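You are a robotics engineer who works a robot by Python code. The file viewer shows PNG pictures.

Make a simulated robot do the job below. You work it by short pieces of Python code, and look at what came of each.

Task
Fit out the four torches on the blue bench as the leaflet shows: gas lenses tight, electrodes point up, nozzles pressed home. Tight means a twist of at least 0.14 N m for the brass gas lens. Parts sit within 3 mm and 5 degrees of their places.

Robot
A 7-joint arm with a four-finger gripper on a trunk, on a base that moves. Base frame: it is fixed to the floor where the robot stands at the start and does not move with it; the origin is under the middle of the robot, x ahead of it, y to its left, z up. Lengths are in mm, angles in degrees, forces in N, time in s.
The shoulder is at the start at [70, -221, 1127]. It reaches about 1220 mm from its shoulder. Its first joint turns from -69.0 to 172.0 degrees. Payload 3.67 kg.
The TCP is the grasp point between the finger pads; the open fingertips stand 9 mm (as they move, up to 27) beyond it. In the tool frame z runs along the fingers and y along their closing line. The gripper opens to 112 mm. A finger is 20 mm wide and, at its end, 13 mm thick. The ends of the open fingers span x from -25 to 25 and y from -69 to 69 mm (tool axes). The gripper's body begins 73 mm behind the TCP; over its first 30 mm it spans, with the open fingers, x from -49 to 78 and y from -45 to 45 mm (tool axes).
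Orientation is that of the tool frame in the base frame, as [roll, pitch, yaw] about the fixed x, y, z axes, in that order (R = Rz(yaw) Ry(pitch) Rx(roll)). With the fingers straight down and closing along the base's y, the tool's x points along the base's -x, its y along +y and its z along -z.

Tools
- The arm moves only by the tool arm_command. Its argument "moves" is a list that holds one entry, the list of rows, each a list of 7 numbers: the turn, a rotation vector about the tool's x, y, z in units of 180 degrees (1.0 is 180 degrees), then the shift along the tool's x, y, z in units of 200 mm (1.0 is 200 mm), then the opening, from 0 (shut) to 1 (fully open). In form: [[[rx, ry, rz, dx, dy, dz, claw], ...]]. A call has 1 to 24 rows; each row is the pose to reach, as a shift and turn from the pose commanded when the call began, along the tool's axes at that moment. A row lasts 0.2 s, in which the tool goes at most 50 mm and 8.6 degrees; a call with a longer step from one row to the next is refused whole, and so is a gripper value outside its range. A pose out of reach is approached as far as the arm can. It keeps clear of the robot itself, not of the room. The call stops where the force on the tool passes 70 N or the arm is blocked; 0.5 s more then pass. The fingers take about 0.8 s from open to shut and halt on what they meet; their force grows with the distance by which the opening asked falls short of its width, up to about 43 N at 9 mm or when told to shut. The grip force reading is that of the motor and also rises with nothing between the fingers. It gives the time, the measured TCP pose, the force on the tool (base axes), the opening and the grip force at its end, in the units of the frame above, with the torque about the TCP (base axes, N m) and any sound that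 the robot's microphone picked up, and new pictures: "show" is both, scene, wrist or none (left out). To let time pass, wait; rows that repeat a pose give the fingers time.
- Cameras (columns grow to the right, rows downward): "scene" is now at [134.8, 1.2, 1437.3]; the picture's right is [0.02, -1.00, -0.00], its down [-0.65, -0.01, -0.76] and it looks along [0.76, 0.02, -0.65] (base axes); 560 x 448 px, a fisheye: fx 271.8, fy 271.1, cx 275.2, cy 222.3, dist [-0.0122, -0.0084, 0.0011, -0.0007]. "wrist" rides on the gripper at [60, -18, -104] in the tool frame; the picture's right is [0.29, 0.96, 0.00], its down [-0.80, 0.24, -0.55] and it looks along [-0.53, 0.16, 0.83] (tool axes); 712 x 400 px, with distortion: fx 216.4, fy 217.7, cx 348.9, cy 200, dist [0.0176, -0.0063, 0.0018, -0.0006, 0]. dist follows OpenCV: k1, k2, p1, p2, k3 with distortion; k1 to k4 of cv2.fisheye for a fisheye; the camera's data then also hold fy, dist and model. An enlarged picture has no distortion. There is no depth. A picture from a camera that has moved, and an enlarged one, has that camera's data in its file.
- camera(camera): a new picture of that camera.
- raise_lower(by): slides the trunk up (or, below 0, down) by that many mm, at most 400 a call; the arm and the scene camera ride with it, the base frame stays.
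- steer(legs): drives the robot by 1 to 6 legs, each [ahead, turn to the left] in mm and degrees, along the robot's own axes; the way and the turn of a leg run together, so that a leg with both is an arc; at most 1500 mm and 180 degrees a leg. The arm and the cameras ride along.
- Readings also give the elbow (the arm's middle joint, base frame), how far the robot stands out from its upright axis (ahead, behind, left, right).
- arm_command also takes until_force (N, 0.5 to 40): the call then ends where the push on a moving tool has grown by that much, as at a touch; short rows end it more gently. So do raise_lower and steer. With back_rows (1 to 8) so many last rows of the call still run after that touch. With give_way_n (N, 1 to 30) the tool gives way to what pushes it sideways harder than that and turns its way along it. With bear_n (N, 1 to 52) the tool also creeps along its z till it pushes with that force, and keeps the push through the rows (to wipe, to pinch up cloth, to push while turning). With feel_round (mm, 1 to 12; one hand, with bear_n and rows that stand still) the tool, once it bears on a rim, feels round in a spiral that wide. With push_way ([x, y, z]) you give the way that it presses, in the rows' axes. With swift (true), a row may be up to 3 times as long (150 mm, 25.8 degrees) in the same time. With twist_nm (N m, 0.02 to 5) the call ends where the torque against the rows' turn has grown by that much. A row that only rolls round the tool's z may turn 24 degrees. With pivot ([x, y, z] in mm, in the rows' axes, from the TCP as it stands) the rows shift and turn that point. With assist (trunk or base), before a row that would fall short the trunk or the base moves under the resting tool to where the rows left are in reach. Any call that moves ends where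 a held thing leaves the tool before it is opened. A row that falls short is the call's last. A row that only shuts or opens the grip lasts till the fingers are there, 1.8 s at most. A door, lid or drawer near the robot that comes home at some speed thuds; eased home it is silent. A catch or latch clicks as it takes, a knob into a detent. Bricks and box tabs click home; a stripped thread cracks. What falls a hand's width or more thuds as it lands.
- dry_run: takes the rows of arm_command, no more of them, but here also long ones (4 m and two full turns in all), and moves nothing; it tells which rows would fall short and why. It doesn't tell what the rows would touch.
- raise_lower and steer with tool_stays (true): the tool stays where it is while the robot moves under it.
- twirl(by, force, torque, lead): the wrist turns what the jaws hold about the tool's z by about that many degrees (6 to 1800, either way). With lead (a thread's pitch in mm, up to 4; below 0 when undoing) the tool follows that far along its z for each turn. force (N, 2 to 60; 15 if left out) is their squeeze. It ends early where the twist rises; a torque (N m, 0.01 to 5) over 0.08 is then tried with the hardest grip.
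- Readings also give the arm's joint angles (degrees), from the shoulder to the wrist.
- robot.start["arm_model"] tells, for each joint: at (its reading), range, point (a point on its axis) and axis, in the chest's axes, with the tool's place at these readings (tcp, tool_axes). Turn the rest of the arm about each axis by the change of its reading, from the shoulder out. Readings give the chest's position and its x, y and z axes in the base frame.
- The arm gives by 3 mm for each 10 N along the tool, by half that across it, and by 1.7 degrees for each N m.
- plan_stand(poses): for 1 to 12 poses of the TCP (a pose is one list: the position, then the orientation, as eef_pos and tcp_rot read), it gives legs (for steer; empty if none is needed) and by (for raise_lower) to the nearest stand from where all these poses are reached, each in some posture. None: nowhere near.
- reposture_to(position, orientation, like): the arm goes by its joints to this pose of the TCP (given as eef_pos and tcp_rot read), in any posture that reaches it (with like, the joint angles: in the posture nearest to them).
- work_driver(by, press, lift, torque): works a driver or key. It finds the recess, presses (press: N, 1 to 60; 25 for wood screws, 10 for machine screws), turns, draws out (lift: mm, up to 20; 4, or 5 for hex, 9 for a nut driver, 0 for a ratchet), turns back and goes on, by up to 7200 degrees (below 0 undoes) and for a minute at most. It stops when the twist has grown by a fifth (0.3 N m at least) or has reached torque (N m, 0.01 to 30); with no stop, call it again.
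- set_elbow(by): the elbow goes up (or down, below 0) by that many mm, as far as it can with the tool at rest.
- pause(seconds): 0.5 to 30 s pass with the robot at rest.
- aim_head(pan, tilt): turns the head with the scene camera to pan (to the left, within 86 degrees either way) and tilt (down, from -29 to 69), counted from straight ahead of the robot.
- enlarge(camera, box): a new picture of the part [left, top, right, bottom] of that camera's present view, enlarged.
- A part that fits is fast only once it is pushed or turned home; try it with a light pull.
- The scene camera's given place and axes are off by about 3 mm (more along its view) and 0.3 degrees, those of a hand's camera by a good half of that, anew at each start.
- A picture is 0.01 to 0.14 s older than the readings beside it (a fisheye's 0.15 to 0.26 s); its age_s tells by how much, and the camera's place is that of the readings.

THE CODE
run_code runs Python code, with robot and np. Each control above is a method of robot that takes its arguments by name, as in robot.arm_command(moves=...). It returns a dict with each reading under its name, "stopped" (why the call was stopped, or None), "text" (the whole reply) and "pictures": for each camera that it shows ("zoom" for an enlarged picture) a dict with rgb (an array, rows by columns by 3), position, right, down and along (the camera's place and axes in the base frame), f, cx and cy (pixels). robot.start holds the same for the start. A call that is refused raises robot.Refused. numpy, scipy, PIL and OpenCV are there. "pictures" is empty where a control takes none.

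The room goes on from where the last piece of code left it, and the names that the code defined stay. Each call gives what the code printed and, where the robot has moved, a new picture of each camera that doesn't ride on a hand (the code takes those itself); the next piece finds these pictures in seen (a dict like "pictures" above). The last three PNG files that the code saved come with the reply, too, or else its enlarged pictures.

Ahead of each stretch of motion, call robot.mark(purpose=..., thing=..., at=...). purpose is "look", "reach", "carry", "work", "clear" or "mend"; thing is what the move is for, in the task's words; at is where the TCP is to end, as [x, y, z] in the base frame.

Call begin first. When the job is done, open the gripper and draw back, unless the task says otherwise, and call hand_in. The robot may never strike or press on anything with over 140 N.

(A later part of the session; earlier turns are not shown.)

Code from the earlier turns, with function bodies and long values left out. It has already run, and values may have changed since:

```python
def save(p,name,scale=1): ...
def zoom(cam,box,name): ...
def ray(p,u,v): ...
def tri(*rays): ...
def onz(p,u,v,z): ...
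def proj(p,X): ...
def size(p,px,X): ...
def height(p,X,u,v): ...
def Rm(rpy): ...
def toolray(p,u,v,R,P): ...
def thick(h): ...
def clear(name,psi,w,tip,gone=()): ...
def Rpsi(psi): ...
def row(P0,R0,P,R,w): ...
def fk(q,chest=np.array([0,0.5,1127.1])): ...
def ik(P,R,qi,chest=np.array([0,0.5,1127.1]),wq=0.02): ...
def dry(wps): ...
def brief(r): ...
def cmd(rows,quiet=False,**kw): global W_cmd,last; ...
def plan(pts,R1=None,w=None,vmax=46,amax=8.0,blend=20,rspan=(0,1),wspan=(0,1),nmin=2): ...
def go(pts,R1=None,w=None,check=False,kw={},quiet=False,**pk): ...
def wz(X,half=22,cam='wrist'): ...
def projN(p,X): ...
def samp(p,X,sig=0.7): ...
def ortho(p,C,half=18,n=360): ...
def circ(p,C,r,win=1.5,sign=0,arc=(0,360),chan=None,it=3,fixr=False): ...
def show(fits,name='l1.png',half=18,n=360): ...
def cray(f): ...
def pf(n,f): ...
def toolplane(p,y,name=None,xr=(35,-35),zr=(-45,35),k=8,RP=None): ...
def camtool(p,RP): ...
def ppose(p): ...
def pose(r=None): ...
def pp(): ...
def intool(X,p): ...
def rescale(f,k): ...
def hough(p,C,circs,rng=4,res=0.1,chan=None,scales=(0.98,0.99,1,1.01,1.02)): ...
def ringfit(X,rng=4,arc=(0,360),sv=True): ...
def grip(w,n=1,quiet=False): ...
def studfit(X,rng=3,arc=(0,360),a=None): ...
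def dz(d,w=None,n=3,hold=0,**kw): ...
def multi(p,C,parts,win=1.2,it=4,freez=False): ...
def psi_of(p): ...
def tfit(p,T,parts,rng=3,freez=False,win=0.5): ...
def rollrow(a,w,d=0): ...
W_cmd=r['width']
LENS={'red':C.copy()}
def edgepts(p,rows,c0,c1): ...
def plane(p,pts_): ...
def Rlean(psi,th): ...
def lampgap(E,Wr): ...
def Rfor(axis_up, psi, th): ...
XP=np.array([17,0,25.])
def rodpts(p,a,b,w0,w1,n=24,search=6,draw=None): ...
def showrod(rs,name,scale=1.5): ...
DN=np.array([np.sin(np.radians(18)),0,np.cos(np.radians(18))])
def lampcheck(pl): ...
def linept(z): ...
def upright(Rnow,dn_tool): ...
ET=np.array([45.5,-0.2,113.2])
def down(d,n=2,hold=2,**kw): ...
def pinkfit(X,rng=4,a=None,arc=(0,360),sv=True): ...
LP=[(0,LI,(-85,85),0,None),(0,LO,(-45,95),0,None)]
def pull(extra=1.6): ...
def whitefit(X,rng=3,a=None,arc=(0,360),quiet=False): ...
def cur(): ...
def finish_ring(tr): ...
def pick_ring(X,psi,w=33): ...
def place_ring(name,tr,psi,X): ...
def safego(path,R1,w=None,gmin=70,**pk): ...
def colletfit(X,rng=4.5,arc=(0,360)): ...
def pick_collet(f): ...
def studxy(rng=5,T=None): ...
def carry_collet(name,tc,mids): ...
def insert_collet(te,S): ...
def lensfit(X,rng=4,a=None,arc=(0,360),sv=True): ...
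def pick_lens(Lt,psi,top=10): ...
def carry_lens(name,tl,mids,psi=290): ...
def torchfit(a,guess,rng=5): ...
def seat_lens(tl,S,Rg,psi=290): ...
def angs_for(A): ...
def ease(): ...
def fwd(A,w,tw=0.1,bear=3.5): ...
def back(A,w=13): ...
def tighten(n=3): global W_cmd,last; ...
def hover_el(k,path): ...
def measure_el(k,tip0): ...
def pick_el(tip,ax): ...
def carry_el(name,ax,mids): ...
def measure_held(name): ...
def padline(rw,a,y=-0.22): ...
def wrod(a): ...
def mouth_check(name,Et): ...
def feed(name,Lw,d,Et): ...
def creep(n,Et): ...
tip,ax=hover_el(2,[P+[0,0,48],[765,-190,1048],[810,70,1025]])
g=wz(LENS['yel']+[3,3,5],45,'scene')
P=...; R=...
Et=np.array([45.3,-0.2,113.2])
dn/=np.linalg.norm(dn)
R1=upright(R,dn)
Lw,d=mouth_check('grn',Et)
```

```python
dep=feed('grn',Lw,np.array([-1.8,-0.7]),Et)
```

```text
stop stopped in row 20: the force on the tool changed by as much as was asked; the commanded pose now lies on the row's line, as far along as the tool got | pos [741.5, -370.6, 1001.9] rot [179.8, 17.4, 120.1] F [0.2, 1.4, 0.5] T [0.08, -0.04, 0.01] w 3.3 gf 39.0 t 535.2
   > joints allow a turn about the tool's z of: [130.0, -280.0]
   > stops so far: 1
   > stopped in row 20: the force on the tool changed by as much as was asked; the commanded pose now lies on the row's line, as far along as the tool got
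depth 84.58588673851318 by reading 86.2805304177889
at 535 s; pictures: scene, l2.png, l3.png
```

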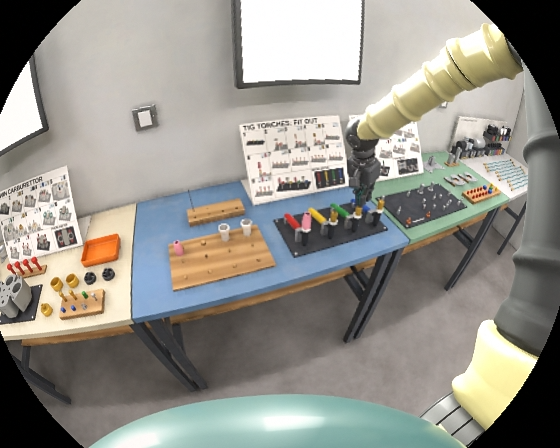

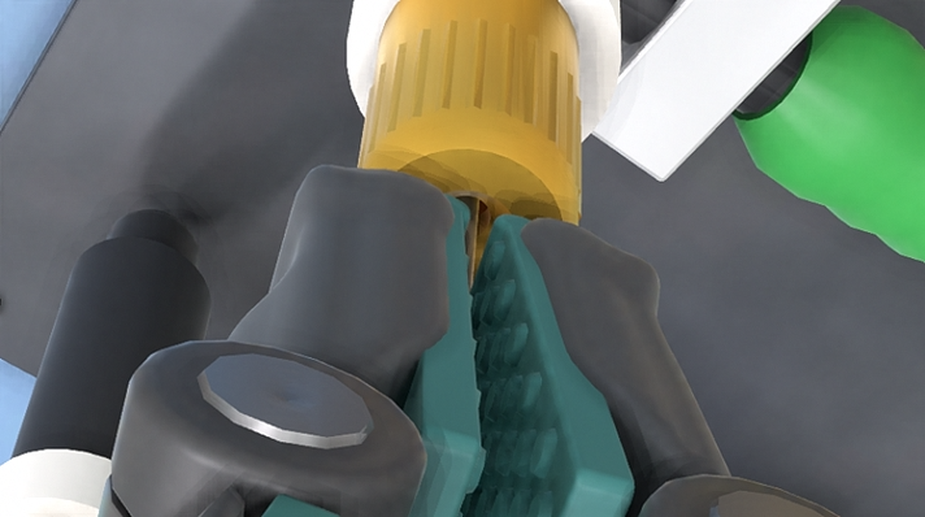

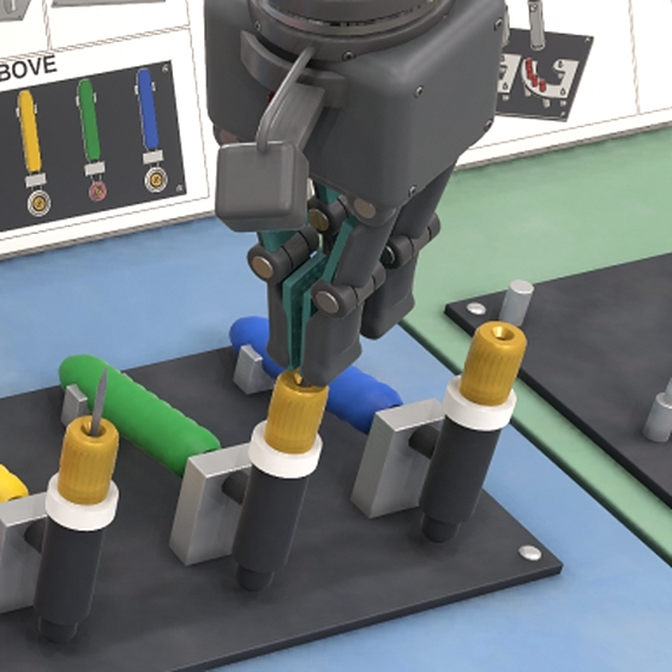

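```python
robot.mark(purpose='clear',thing='electrode in the green torch',at=[742,-371,1045])
grip(14,quiet=True)
robot.mark(purpose='reach',thing='electrode for the blue torch',at=[919,162,978])
P,R=pose()
tip,ax=hover_el(1,[P+[0,0,48],[770,-190,1048],[808,110,1025]])
```

```text
lamp gap 138
stop None | pos [916.4, 164.1, 1017.4] rot [-177.8, 19.1, 120.8] F [-0.3, -0.5, -0.8] T [-0.02, -0.02, 0.01] w 17.0 gf 0.0 t 539.5
   > joints allow a turn about the tool's z of: [60.0, -280.0]
   > stops so far: 1
camTCP [ 917.47  165.28 1017.53] [-177.87   19.15  120.69]
hole C [912.7  165.47 874.7 ] r 2.75 res 0.03
axis [ 1.57  3.63 99.92] tip [914.66 169.71 971.2 ] tip-hole [ 1.96  4.24 96.5 ] px [514.   466.48] scores 0.6776205722739791 0.7437844262225987
at 539 s; pictures: scene, l2.png
```

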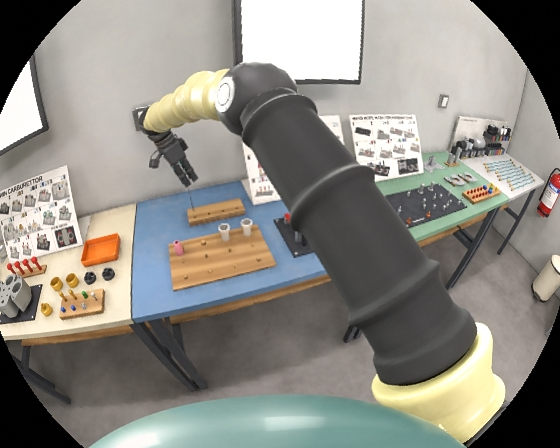

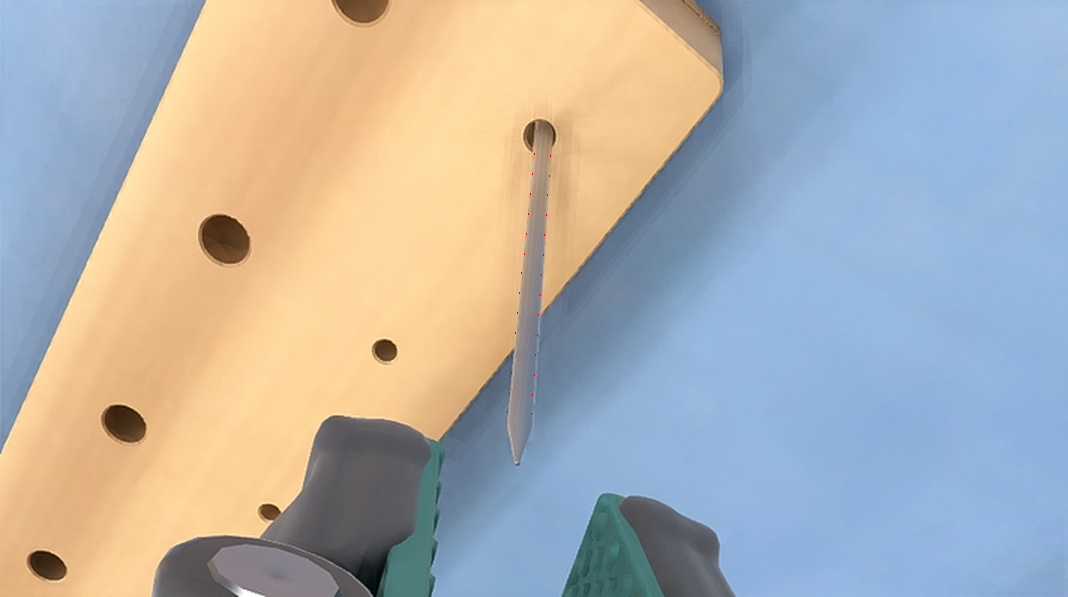

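```python
if pick_el(tip,ax):
    robot.mark(purpose='carry',thing='electrode into the blue torch',at=[761,-458,1002])
    carry_el('blu',ax,[[838,138,1030],[788,-50,1100],[803,-378,1108]])
    P,R=pose();a=wz(P+R@(XP+DN*55),52);rw=wrod(a);PL=padline(rw,a);print(PL);showrod([rw],'l3.png')
    b=wz(P+R@(XP+DN*100),18);Lw=lensfit([*(P+R@ET)[:2],966.4],rng=6,a=b,sv=True)
```

```text
stop None | pos [919.8, 162.7, 978.8] rot [-178.2, 19.6, 120.7] F [0.0, -0.2, 0.2] T [-0.02, 0.01, -0.02] w 11.9 gf 0.0 t 541.0
   > joints allow a turn about the tool's z of: [70.0, -280.0]
   > stops so far: 1
rod off plane [-1.6635366336148039, -1.1826048339562387] 0.6896348289938311 tip px [513.26 524.48]
stop None | pos [919.9, 162.6, 978.8] rot [-178.1, 19.6, 120.7] F [-1.0, -1.2, 0.5] T [0.02, 0.07, 0.01] w 3.0 gf 38.7 t 541.6
   > mean force: [-0.06, -0.34, 0.04]
   > joints allow a turn about the tool's z of: [70.0, -280.0]
   > stops so far: 1
lamp gap 129
stop None | pos [761.8, -460.2, 1101.0] rot [180.0, 18.2, 120.2] F [0.8, 0.0, 1.0] T [-0.01, -0.01, 0.02] w 3.0 gf 39.0 t 546.4
   > joints allow a turn about the tool's z of: [150.0, -260.0]
   > stops so far: 1
camTCP [ 760.96 -459.97 1101.98] [179.8   18.23 119.94]
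[array([16.87, -0.22, 25.  ]), array([ 45.48,  -0.22, 113.  ])]
lens top [ 756.24 -450.46  967.93] in tool [ 51.99   0.22 124.02] r 4.54 8.33 res 0.01 0.02
at 546 s; pictures: scene, l3.png, l1.png, l2.png
```

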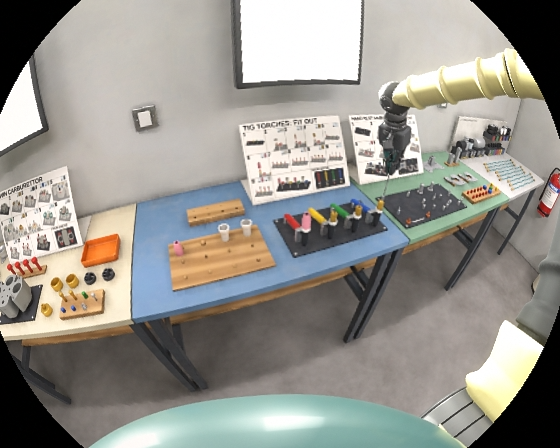

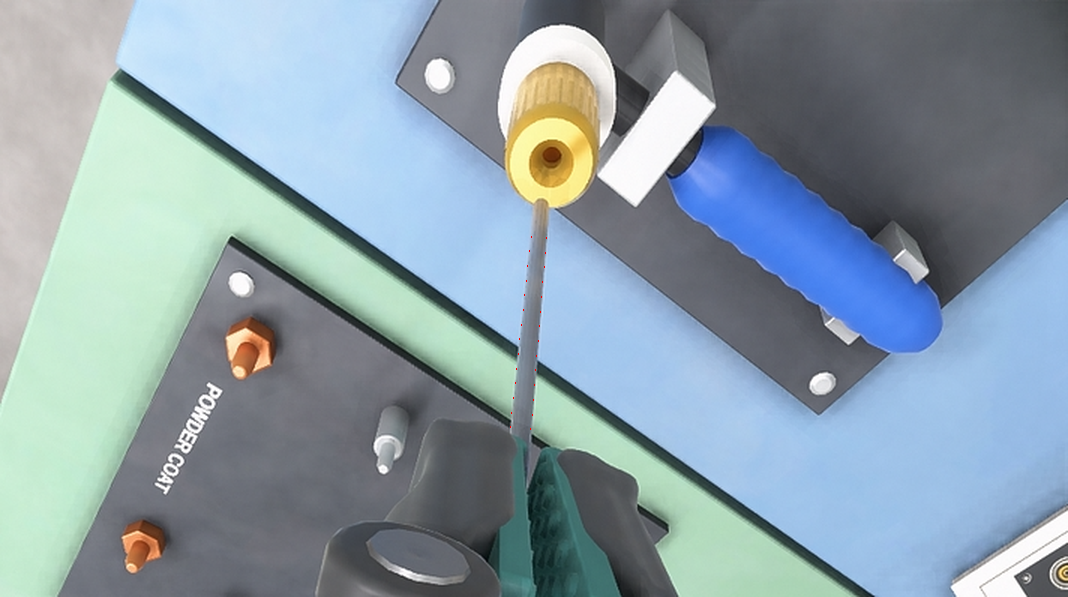

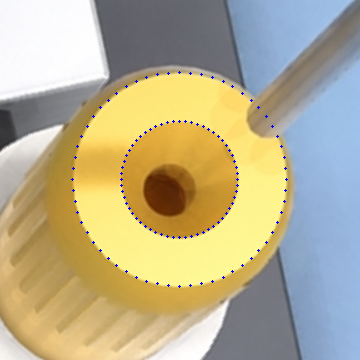

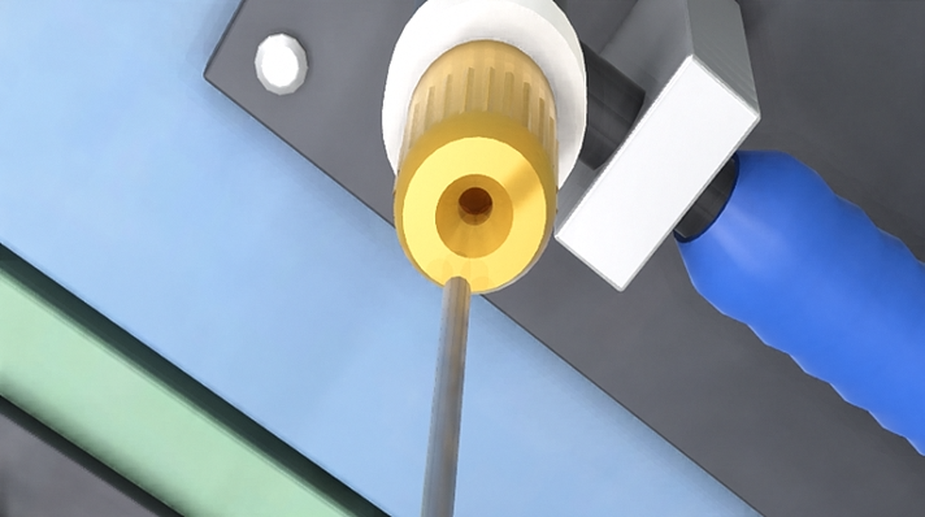

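```python
Et=np.array([45.3,-0.2,112.8]);dn=Et-np.array([16.95,-0.24,25]);dn/=np.linalg.norm(dn)
R1=upright(R,dn)
r=go([Lw+[0,0,2]-R1@Et],R1,vmax=8);pp()
P,R=pose();b=wz(P+R@Et,14);Lw=lensfit(P+R@Et-[0,0,2],rng=3,a=b,sv=True);d=(Lw-(P+R@Et))[:2];print('offset',d)
if np.linalg.norm(d)<2.5:
    dep=feed('blu',Lw,d,Et)
```

```text
stop None | pos [758.8, -457.6, 1089.6] rot [-179.7, 17.8, 120.1] F [0.1, 0.7, -0.6] T [-0.02, -0.01, 0.01] w 3.0 gf 39.1 t 547.5
   > joints allow a turn about the tool's z of: [150.0, -260.0]
   > stops so far: 1
camTCP [ 761.45 -457.77 1090.56] [-179.78   17.85  120.19]
lens top [ 757.67 -450.14  966.94] in tool [ 45.99   1.01 115.06] r 4.53 8.34 res 0.01 0.02
offset [1.06 0.57]
stop stopped in row 20: the force on the tool changed by as much as was asked; the commanded pose now lies on the row's line, as far along as the tool got | pos [760.4, -456.3, 1007.6] rot [-179.7, 17.4, 120.3] F [-0.7, -1.7, -0.7] T [-0.08, 0.06, 0.02] w 3.0 gf 38.8 t 551.9
   > joints allow a turn about the tool's z of: [160.0, -270.0]
   > stops so far: 1
   > stopped in row 20: the force on the tool changed by as much as was asked; the commanded pose now lies on the row's line, as far along as the tool got
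depth 80.29658454435196 by reading 80.19934413759131
at 552 s; pictures: scene, l1.png, l2.png, l3.png
```

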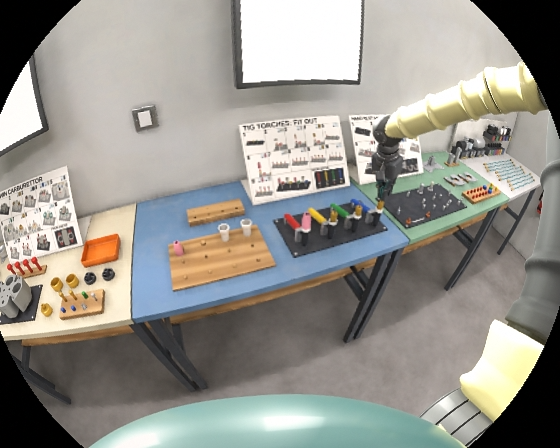

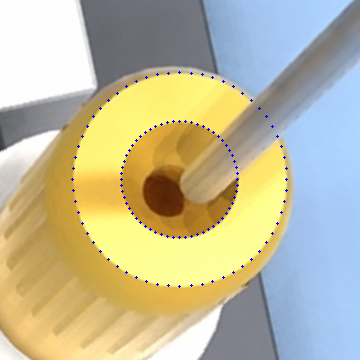

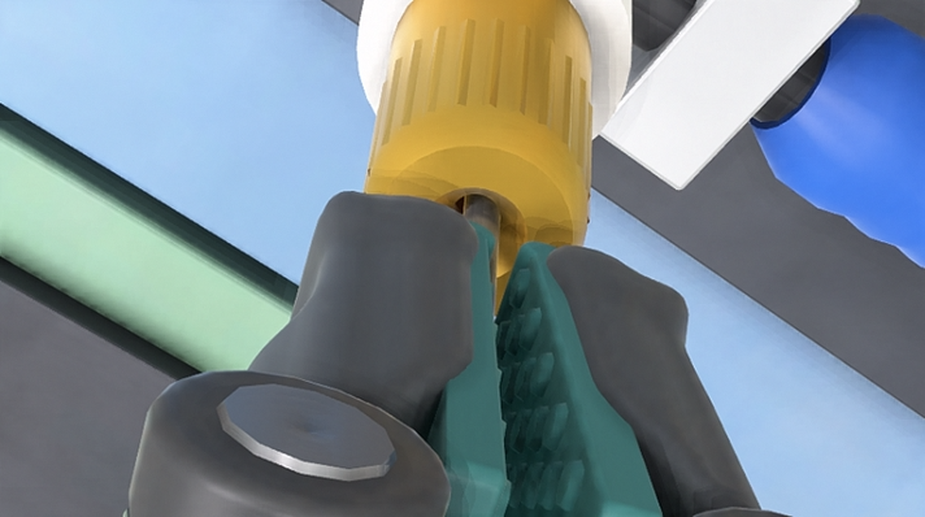

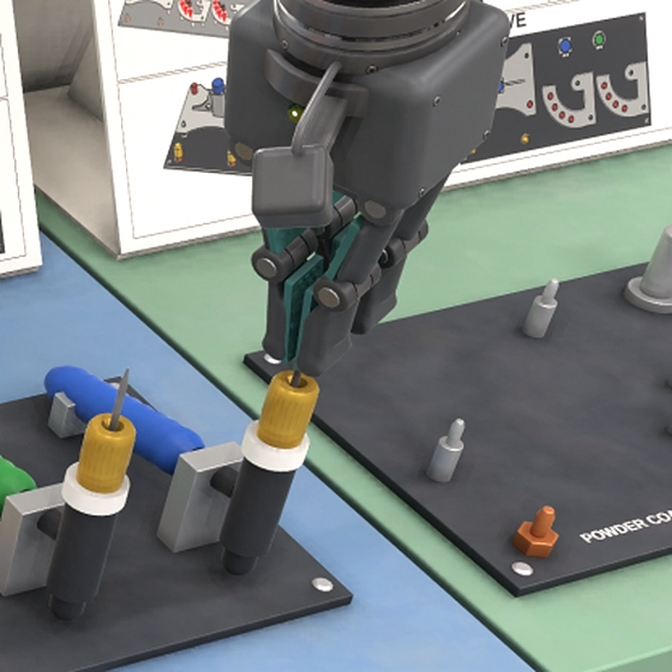

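```python
robot.mark(purpose='work',thing='electrode in the blue torch',at=[760,-457,1002])
dep=creep(10,Et)
save(wz(LENS['blu'],22),'l2.png',1.3)
```

```text
stop None | pos [759.5, -456.5, 1002.4] rot [179.9, 17.7, 120.1] F [-1.0, -0.6, 6.3] T [0.02, 0.08, 0.03] w 3.0 gf 38.7 t 554.1
   > mean force: [-1.02, -1.61, 3.46]
   > joints allow a turn about the tool's z of: [160.0, -270.0]
   > stops so far: 1
depth 85.53987919885867 by reading 85.44973570614957
at 554 s; pictures: scene, l2.png
```

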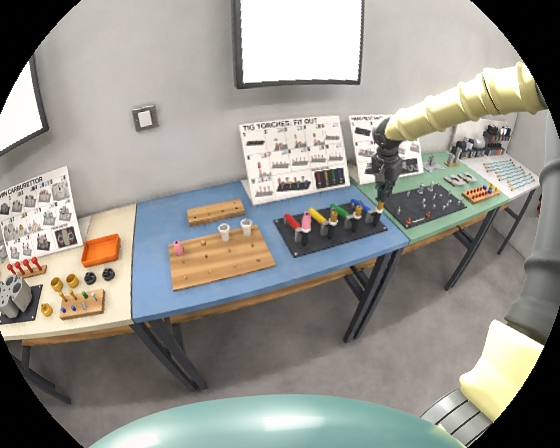

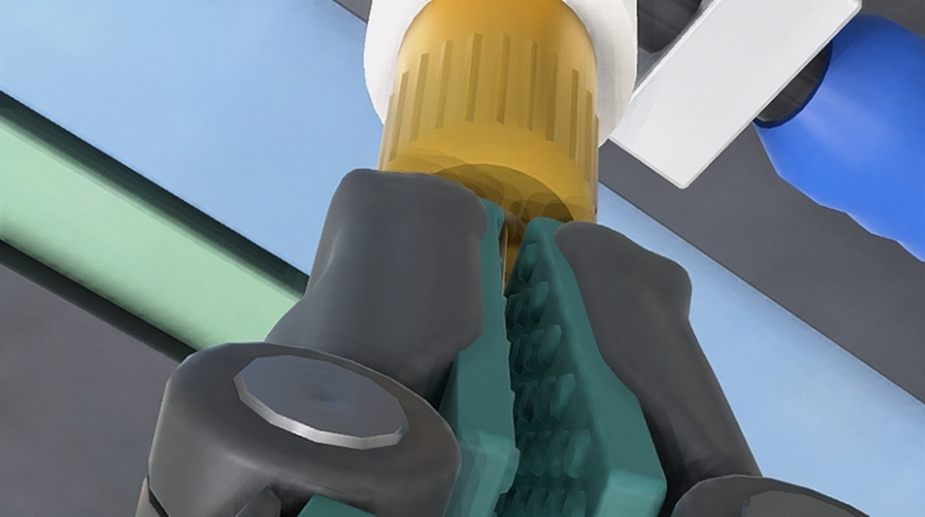

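```python
robot.mark(purpose='clear',thing='electrode in the blue torch',at=[760,-457,1045])
grip(14,quiet=True)
robot.mark(purpose='reach',thing='white nozzle for the yellow torch',at=[785,-20,914])
P,R=pose();R=Rpsi(118)
r=safego([P+[0,0,48],[780,-190,1045],[785,-20,990],[785,-20,953]],R,45,blend=22,rspan=(0.12,0.8),wspan=(0.15,0.7),gmin=80)
Wt=whitefit([785.3,-20.5,905.5],rng=6)
a=wz(Wt-[0,0,15],36);save(a,'l2.png',1.3)
g=wz([738,-364,955],100,'scene');save(g,'l3.png',1.5)
```

```text
lamp gap 127
stop None | pos [785.1, -19.9, 949.7] rot [-179.9, -0.2, 118.0] F [0.7, 0.5, -0.1] T [0.01, -0.04, -0.01] w 45.1 gf 0.2 t 558.2
   > joints allow a turn about the tool's z of: [100.0, -290.0]
   > stops so far: 1
camTCP [785.7  -18.84 950.35] [-179.97   -0.03  118.01]
white top [784.18 -17.55 906.57] in tool [ 1.83 -0.71 43.79] res 0.02 0.02 r 14.11
at 558 s; pictures: scene, l1.png, l2.png, l3.png
```

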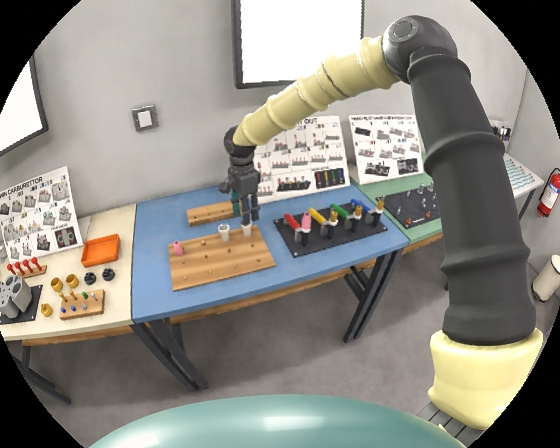

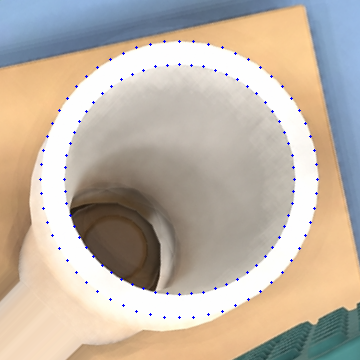

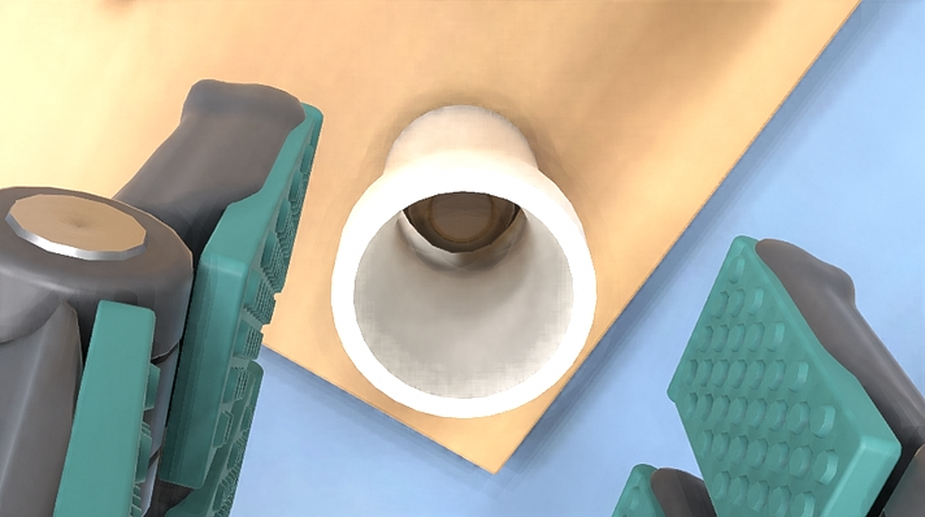

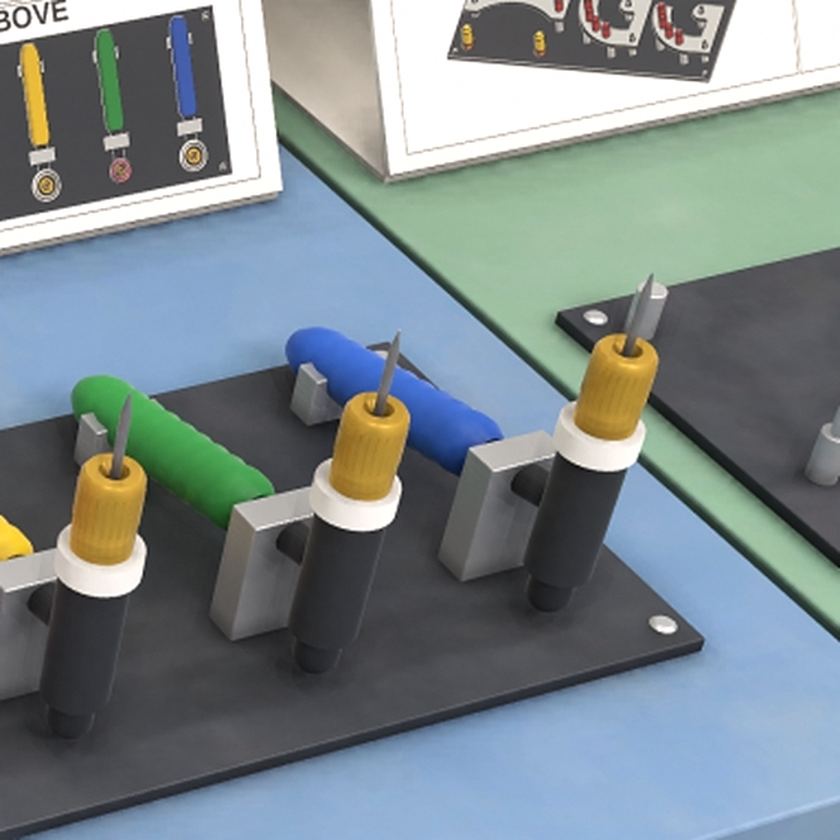

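```python
def pick_white(Wt,psi=118):
    R=Rpsi(psi)
    go([Wt+[0,0,32],Wt+[0,0,6]],R,45,vmax=20,blend=6)
    P,R=pose();C=whitefit(P+R@[0,0,6],rng=3);t=R.T@(C-P)
    if not(abs(t[0])<2 and abs(t[1])<2 and abs(t[2]-6)<3): return None
    grip(18);P,R=pose();C=whitefit(P+R@[0,0,t[2]],rng=2.5);return R.T@(C-P)
def carry_nozzle(name,tn,mids,psi=118):
    P,R=pose();R=Rpsi(psi);H=LENS[name]-R@(tn+[3,1,46+28+13])
    safego([P+[0,0,62]]+mids+[H],R,blend=22,vmax=44,gmin=80)
    P,R=pose();a=wz(P+R@[0,0,tn[2]+72],26);save(a,'l2.png',1.5)
    Lw,fs=tfit(a,[2,1,P[2]-966.5],LP,rng=6);Lz,_=tfit(a,intool(Lw,a),LP,rng=0.5,freez=True)
    Nb,fb_=tfit(a,[tn[0],tn[1],tn[2]+46],[(0,12.5,(-25,50),0,None)],rng=2)
    show([fs+fb_],half=24,n=600,name='l3.png')
    return (Lw+Lz)/2 if abs(Lz[2]-966.5)<2.5 else Lw,intool(Nb,a)
tn=pick_white(Wt);print(tn)
if tn is not None:
    robot.mark(purpose='carry',thing='white nozzle onto the yellow torch',at=[720,-276,991])
    Lw,nb=carry_nozzle('yel',tn,[[765,-150,1055]])
    P,R=pose();C=whitefit(P+R@tn,rng=2);tn=R.T@(C-P)
```

```text
stop None | pos [784.1, -20.4, 910.3] rot [-179.9, -0.2, 118.0] F [0.0, 1.0, 0.2] T [0.01, 0.0, -0.01] w 45.1 gf 0.2 t 559.2
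   > joints allow a turn about the tool's z of: [100.0, -290.0]
   > stops so far: 1
white top [784.67 -18.88 905.45] in tool [0.83 0.04 6.14] res 0.02 0.02 r 14.13
stop None | pos [782.8, -19.2, 911.7] rot [-179.9, -0.2, 118.0] F [-0.7, 0.0, 1.6] T [-0.02, 0.0, -0.01] w 31.7 gf 43.1 t 560.0
   > mean force: [-0.01, 0.05, 0.69]
   > joints allow a turn about the tool's z of: [100.0, -290.0]
   > stops so far: 1
white top [783.6  -20.11 906.2 ] in tool [-0.01 -0.01  6.12] res 0.02 0.02 r 14.13
[-0.01 -0.01  6.12]
lamp gap 134
stop None | pos [719.8, -279.0, 1057.3] rot [180.0, -0.2, 118.0] F [-0.1, 0.4, -0.6] T [0.0, -0.01, -0.02] w 31.7 gf 43.1 t 562.5
   > joints allow a turn about the tool's z of: [130.0, -280.0]
   > stops so far: 1
camTCP [ 720.75 -279.16 1056.84] [179.96  -0.07 117.96]
multi [ 720.6  -274.14  966.5 ] tool [ 4.4   2.16 90.35] res 0.016
multi [ 720.75 -274.24  965.86] tool [ 4.25  2.24 90.99] res 0.013
multi [ 720.49 -278.86 1004.72] tool [ 0.33 -0.12 52.12] res 0.012
white top [ 720.82 -279.22 1050.66] in tool [-0.08  0.03  6.18] res 0.02 0.02 r 14.13
at 562 s; pictures: scene, l2.png, l3.png, l1.png
```

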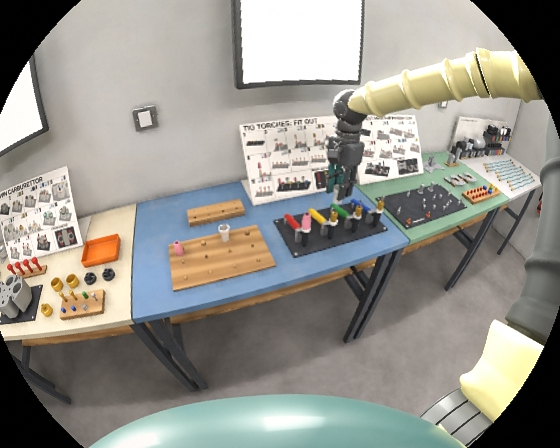

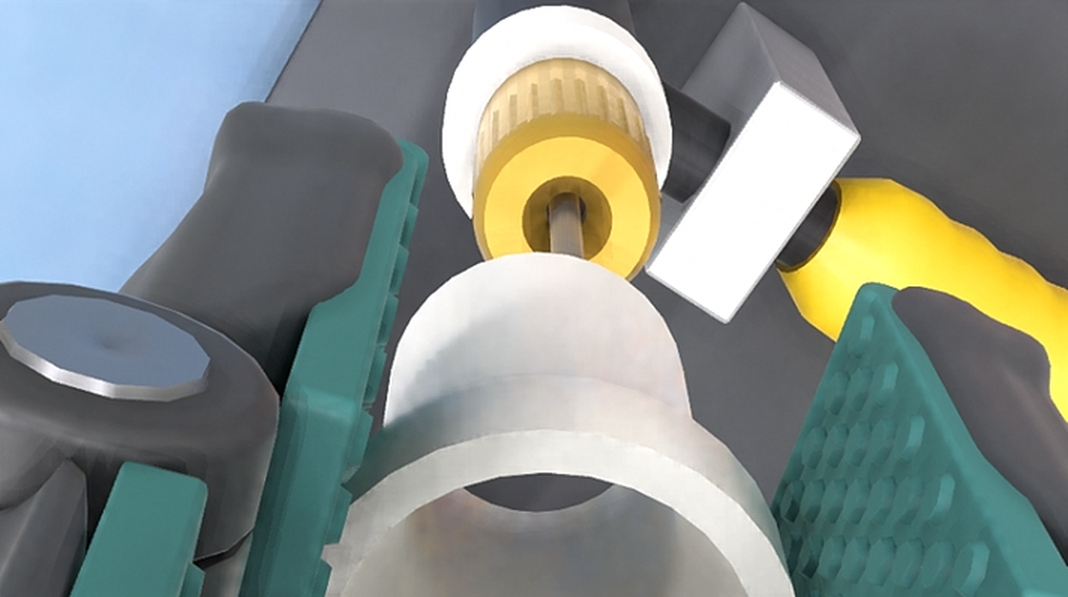

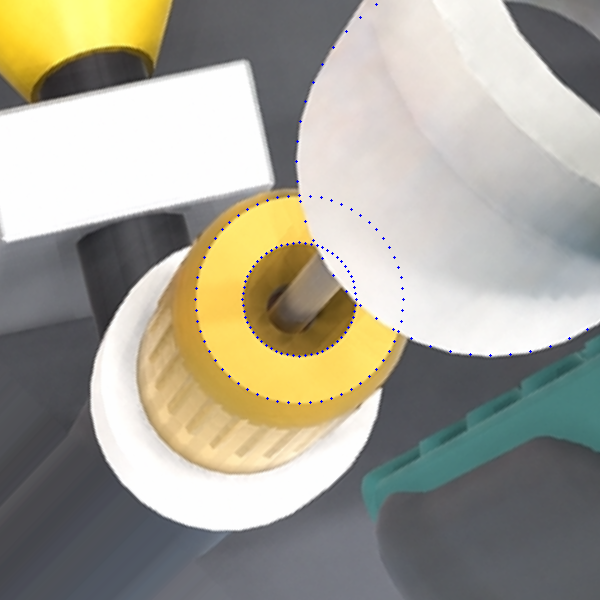

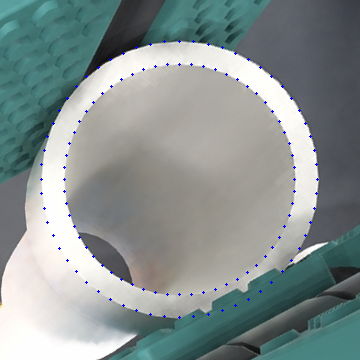

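```python
import inspect
print(pose(), Lw, nb, tn, W_cmd)
p=wz(np.array(Lw)+[0,0,30],45)
```

```text
(array([ 720.75, -279.16, 1056.84]), array([[-0.47,  0.88,  0.  ],
       [ 0.88,  0.47,  0.  ],
       [ 0.  ,  0.  , -1.  ]])) [ 720.67 -274.19  966.18] [ 0.33 -0.12 52.12] [-0.08  0.03  6.18] 18.0
at 562 s; pictures: 1475_zoom.png
```

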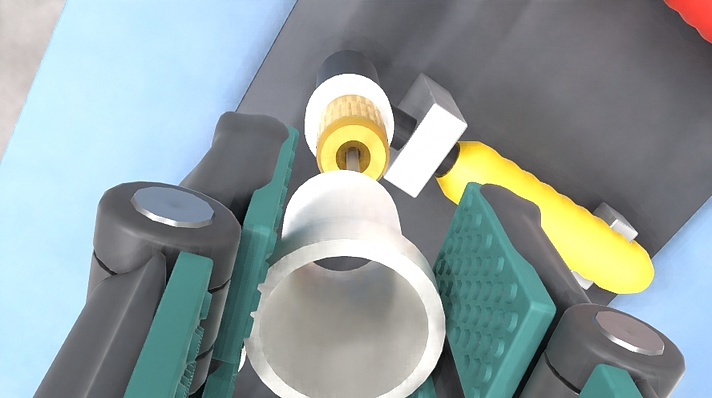

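```python
NB=np.array([0.15,-0.1,52.2]);R=Rpsi(118)
r=go([Lw+[0,0,28]-R@NB,Lw-[0,0,30]-R@NB],R,vmax=6,blend=2,kw=dict(until_force=6))
P,R=pose();print('foot',P+R@NB,'depth',Lw[2]-(P+R@NB)[2],r['stopped'])
a=wz(Lw-[0,0,10],50,cam='scene');save(a,'l1.png',1.2)
```

```text
stop stopped in row 14: the force on the tool changed by as much as was asked; the commanded pose now lies on the row's line, as far along as the tool got | pos [719.0, -273.4, 995.7] rot [-179.7, 0.3, 117.9] F [-0.8, -2.5, -2.3] T [-0.1, 0.07, -0.01] w 31.7 gf 42.9 t 566.0
   > joints allow a turn about the tool's z of: [140.0, -280.0]
   > stops so far: 1
   > stopped in row 14: the force on the tool changed by as much as was asked; the commanded pose now lies on the row's line, as far along as the tool got
foot [ 719.36 -274.64  943.51] depth 22.67260952582444 stopped in row 14: the force on the tool changed by as much as was asked; the commanded pose now lies on the row's line, as far along as the tool got
at 566 s; pictures: scene, l1.png
```

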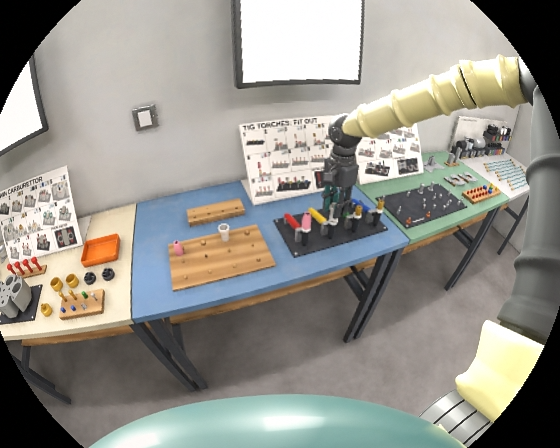

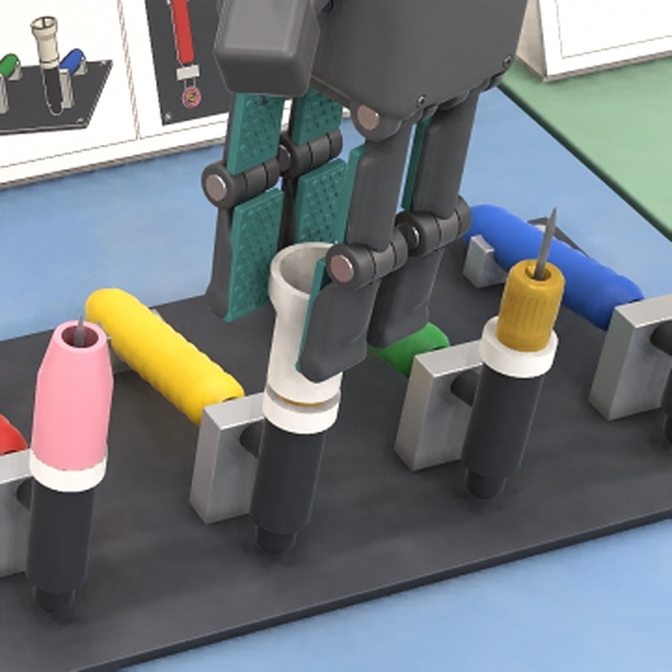

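```python
P,R=pose();robot.mark(purpose='work',thing='white nozzle, pressed home on the yellow torch',at=[float(x) for x in P-[0,0,5]])
r=cmd([[0,0,0,0,0,0,W_cmd/112]]*8,bear_n=25)
P,R=pose();print('depth',Lw[2]-(P+R@NB)[2]);C0=whitefit(P+R@tn,quiet=True)
a=wz(Lw-[0,0,10],40,cam='scene');save(a,'l1.png',1.2)
```

```text
stop None | pos [719.0, -274.3, 989.8] rot [180.0, 0.5, 117.9] F [1.1, -6.9, 25.5] T [-0.12, 0.1, -0.06] w 31.7 gf 42.6 t 567.8
   > mean force: [0.39, -5.68, 17.55]
   > joints allow a turn about the tool's z of: [140.0, -280.0]
   > heard: snap
   > stops so far: 1
depth 26.652060692335112
white top [ 719.43 -274.05  986.02] in tool [ 0.12 -0.09  5.7 ] res 0.03 0.02 r 14.13
at 568 s; pictures: scene, l1.png
```

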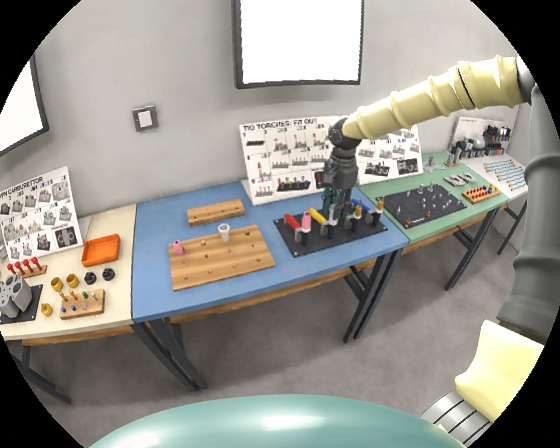

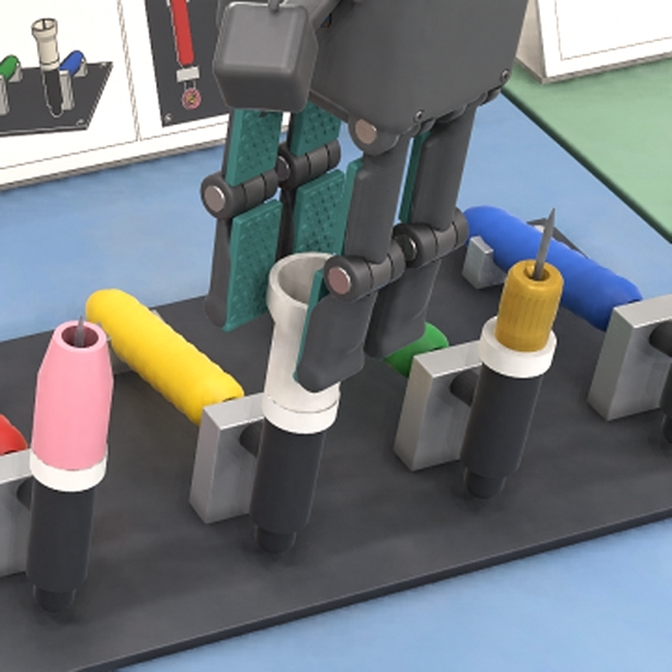

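```python
r=pull()
P,R=pose();print(P);C1=whitefit(P+R@tn,quiet=True);print(C1-C0)
a=wz(Lw-[0,0,10],40,cam='scene');save(a,'l1.png',1.2)
```

```text
stop None | pos [719.0, -274.3, 989.8] rot [-180.0, 0.3, 117.9] F [2.4, -1.8, -4.2] T [-0.06, -0.08, -0.05] w 31.7 gf 42.8 t 568.9
   > mean force: [2.01, -2.25, -4.15]
   > joints allow a turn about the tool's z of: [140.0, -280.0]
   > stops so far: 1
[ 719.51 -275.54  991.2 ]
white top [ 719.47 -275.55  985.33] in tool [ 0.04 -0.05  5.87] res 0.02 0.01 r 14.13
[ 0.03 -1.5  -0.69]
at 569 s; pictures: scene, l1.png
```

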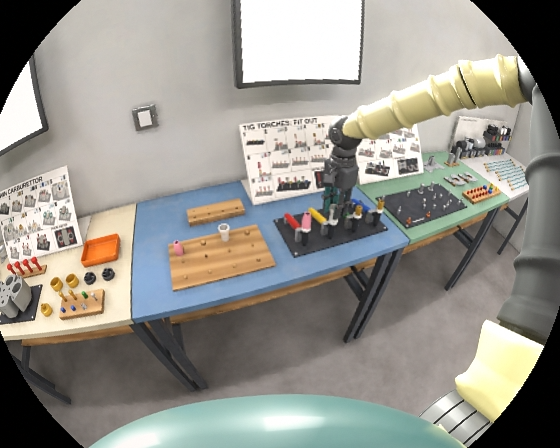

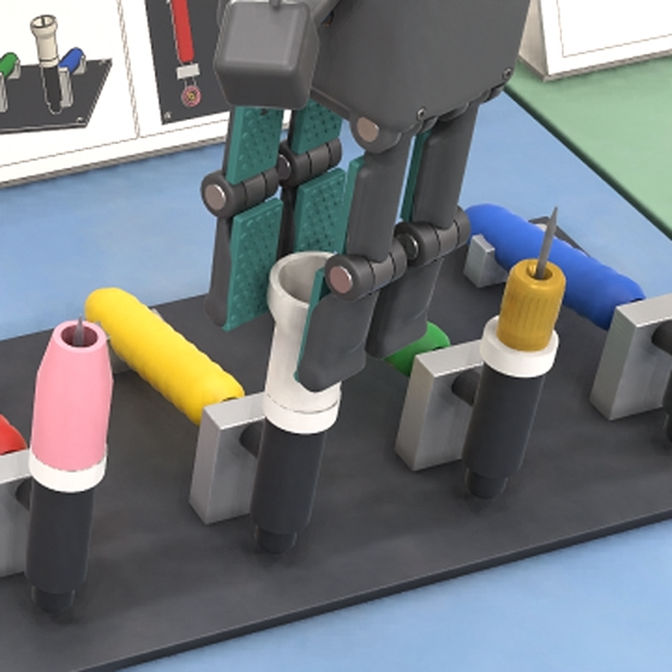

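```python
P,R=pose();R=Rpsi(118)
robot.mark(purpose='clear',thing='white nozzle on the yellow torch',at=[float(P[0]),float(P[1]),1036.0])
grip(45)
P,_=pose()
go([[P[0],P[1],1036]],R,45,vmax=25)
robot.mark(purpose='reach',thing='pink nozzle for the green torch',at=[721.0,195.0,913.0])
safego([[722,-225,1048],[722,-120,1046],[721,150,975],[721,193,950]],R,34,blend=22,vmax=46,gmin=80)
X=pinkfit(np.array([721,195,906.]),rng=8)
```

```text
stop None | pos [718.3, -274.6, 990.2] rot [-179.9, 0.4, 117.9] F [-1.0, 0.2, 0.0] T [-0.02, 0.02, 0.01] w 45.1 gf 0.0 t 570.0
   > mean force: [0.39, -0.55, -0.62]
   > joints allow a turn about the tool's z of: [140.0, -280.0]
   > stops so far: 1
stop None | pos [719.5, -273.8, 1036.5] rot [-179.9, -0.3, 117.9] F [0.2, 0.0, -0.4] T [0.0, -0.04, -0.03] w 45.1 gf 0.0 t 571.1
   > joints allow a turn about the tool's z of: [130.0, -280.0]
   > stops so far: 1
lamp gap 170
stop None | pos [720.7, 194.4, 950.0] rot [179.9, 0.1, 117.7] F [0.6, 0.0, 0.1] T [-0.04, 0.0, -0.03] w 33.8 gf 0.1 t 574.3
   > joints allow a turn about the tool's z of: [50.0, -310.0]
   > stops so far: 1
camTCP [721.9  193.82 950.33] [179.84   0.16 117.78]
in C [719.64 195.43 906.95] r 6.00 res 0.01
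pink top [719.64 195.43 906.95] in tool [ 2.6  -1.36 43.37]
at 574 s; pictures: scene, l1.png, l2.png
```

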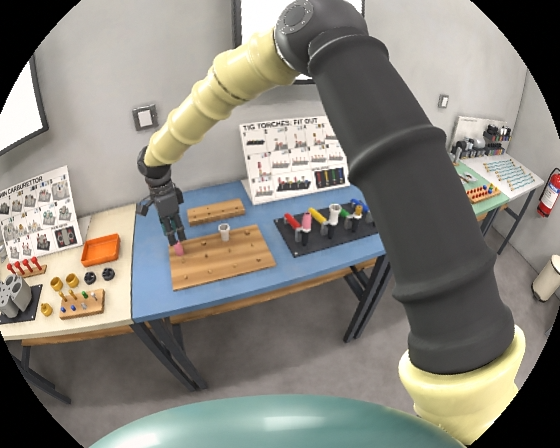

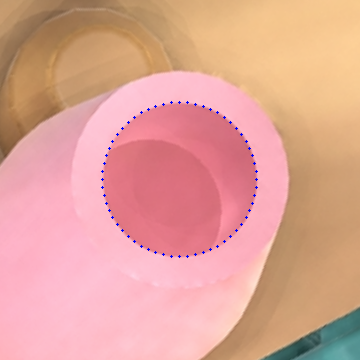

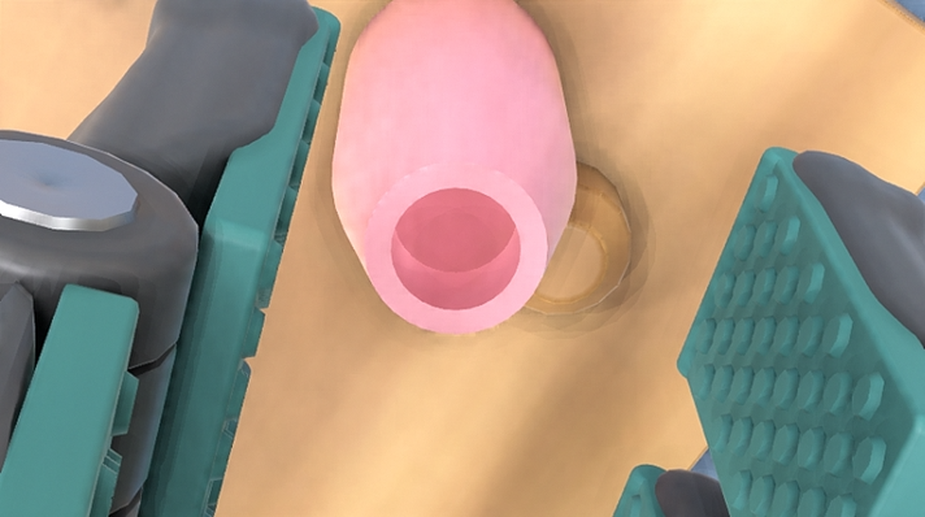

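```python
R=Rpsi(118)
go([X+[0,0,30],X-[0,0,7]],R,34,vmax=20,blend=6)
P,R=pose();C=pinkfit(P+R@[0,0,-7],rng=3);t=R.T@(C-P);print(t)
if abs(t[0])<2 and abs(t[1])<2 and abs(t[2]+7)<3:
    grip(8);P,R=pose();tn=R.T@(pinkfit(P+R@[0,0,t[2]],rng=2.5)-P);print(tn)
```

```text
stop None | pos [719.4, 196.0, 900.4] rot [-179.6, -0.2, 117.7] F [0.2, -0.3, -0.2] T [-0.01, -0.03, -0.01] w 33.8 gf 0.1 t 575.7
   > joints allow a turn about the tool's z of: [50.0, -310.0]
   > stops so far: 1
in C [720.13 195.08 906.84] r 6.00 res 0.01
pink top [720.13 195.08 906.84] in tool [ 0.1  -0.26 -5.79]
[ 0.1  -0.26 -5.79]
stop None | pos [719.4, 196.1, 900.2] rot [-179.7, -0.2, 118.2] F [0.0, 0.6, 0.6] T [-0.02, -0.03, 0.04] w 21.9 gf 43.0 t 576.3
   > mean force: [-0.11, 0.07, 0.13]
   > joints allow a turn about the tool's z of: [50.0, -310.0]
   > stops so far: 1
in C [719.06 196.01 906.4 ] r 6.00 res 0.02
pink top [719.06 196.01 906.4 ] in tool [ 0.27 -0.23 -5.79]
[ 0.27 -0.23 -5.79]
at 576 s; pictures: scene, l1.png, l2.png
```

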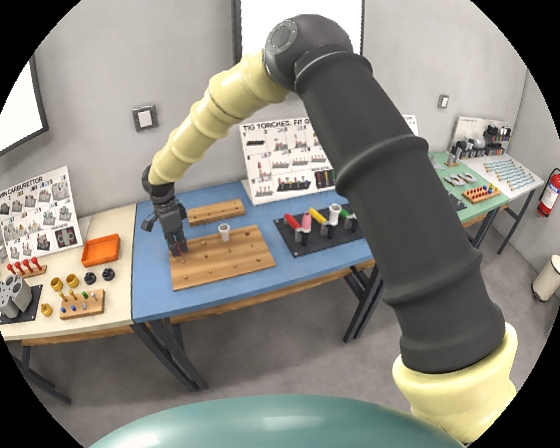

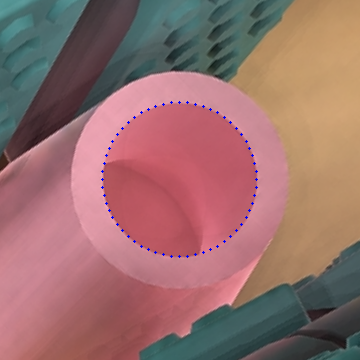

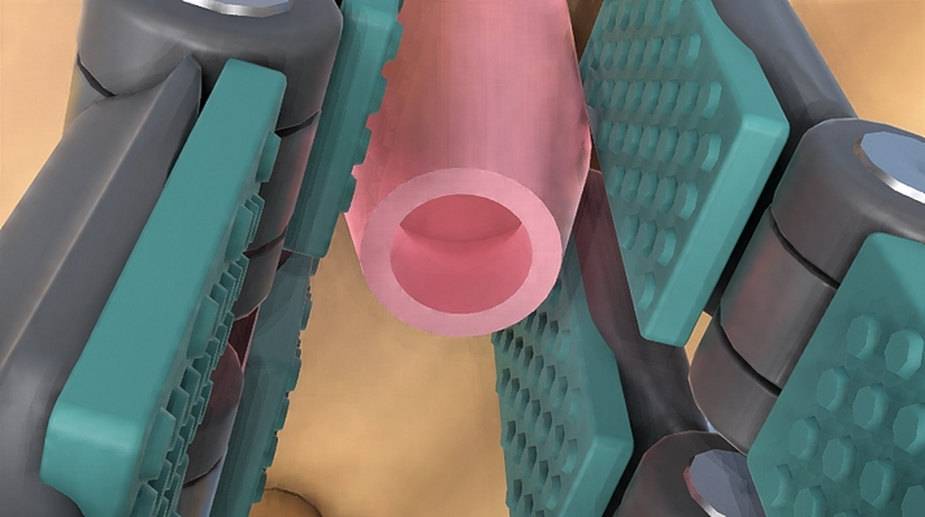

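```python
robot.mark(purpose='carry',thing='pink nozzle onto the green torch',at=[738.0,-363.0,984.0])
Lw,nb=carry_nozzle('grn',tn,[[745,-110,1050],[758,-290,1054]])
print(Lw,nb,tn)
```

```text
lamp gap 153
stop None | pos [736.2, -367.3, 1044.5] rot [179.7, 0.0, 117.8] F [0.3, 0.0, 1.2] T [-0.02, 0.02, -0.04] w 21.9 gf 43.2 t 580.2
   > joints allow a turn about the tool's z of: [150.0, -270.0]
   > stops so far: 1
camTCP [ 735.73 -367.42 1046.38] [179.6    0.04 117.85]
multi [ 738.56 -362.47  966.51] tool [ 3.1   4.26 79.9 ] res 0.023
multi [ 738.28 -362.29  967.59] tool [ 3.4   4.11 78.82] res 0.012
multi [ 735.42 -366.72 1006.17] tool [ 0.79 -0.23 40.21] res 0.012
[ 738.42 -362.38  967.05] [ 0.79 -0.23 40.21] [ 0.27 -0.23 -5.79]
at 580 s; pictures: scene, l2.png, l3.png
```

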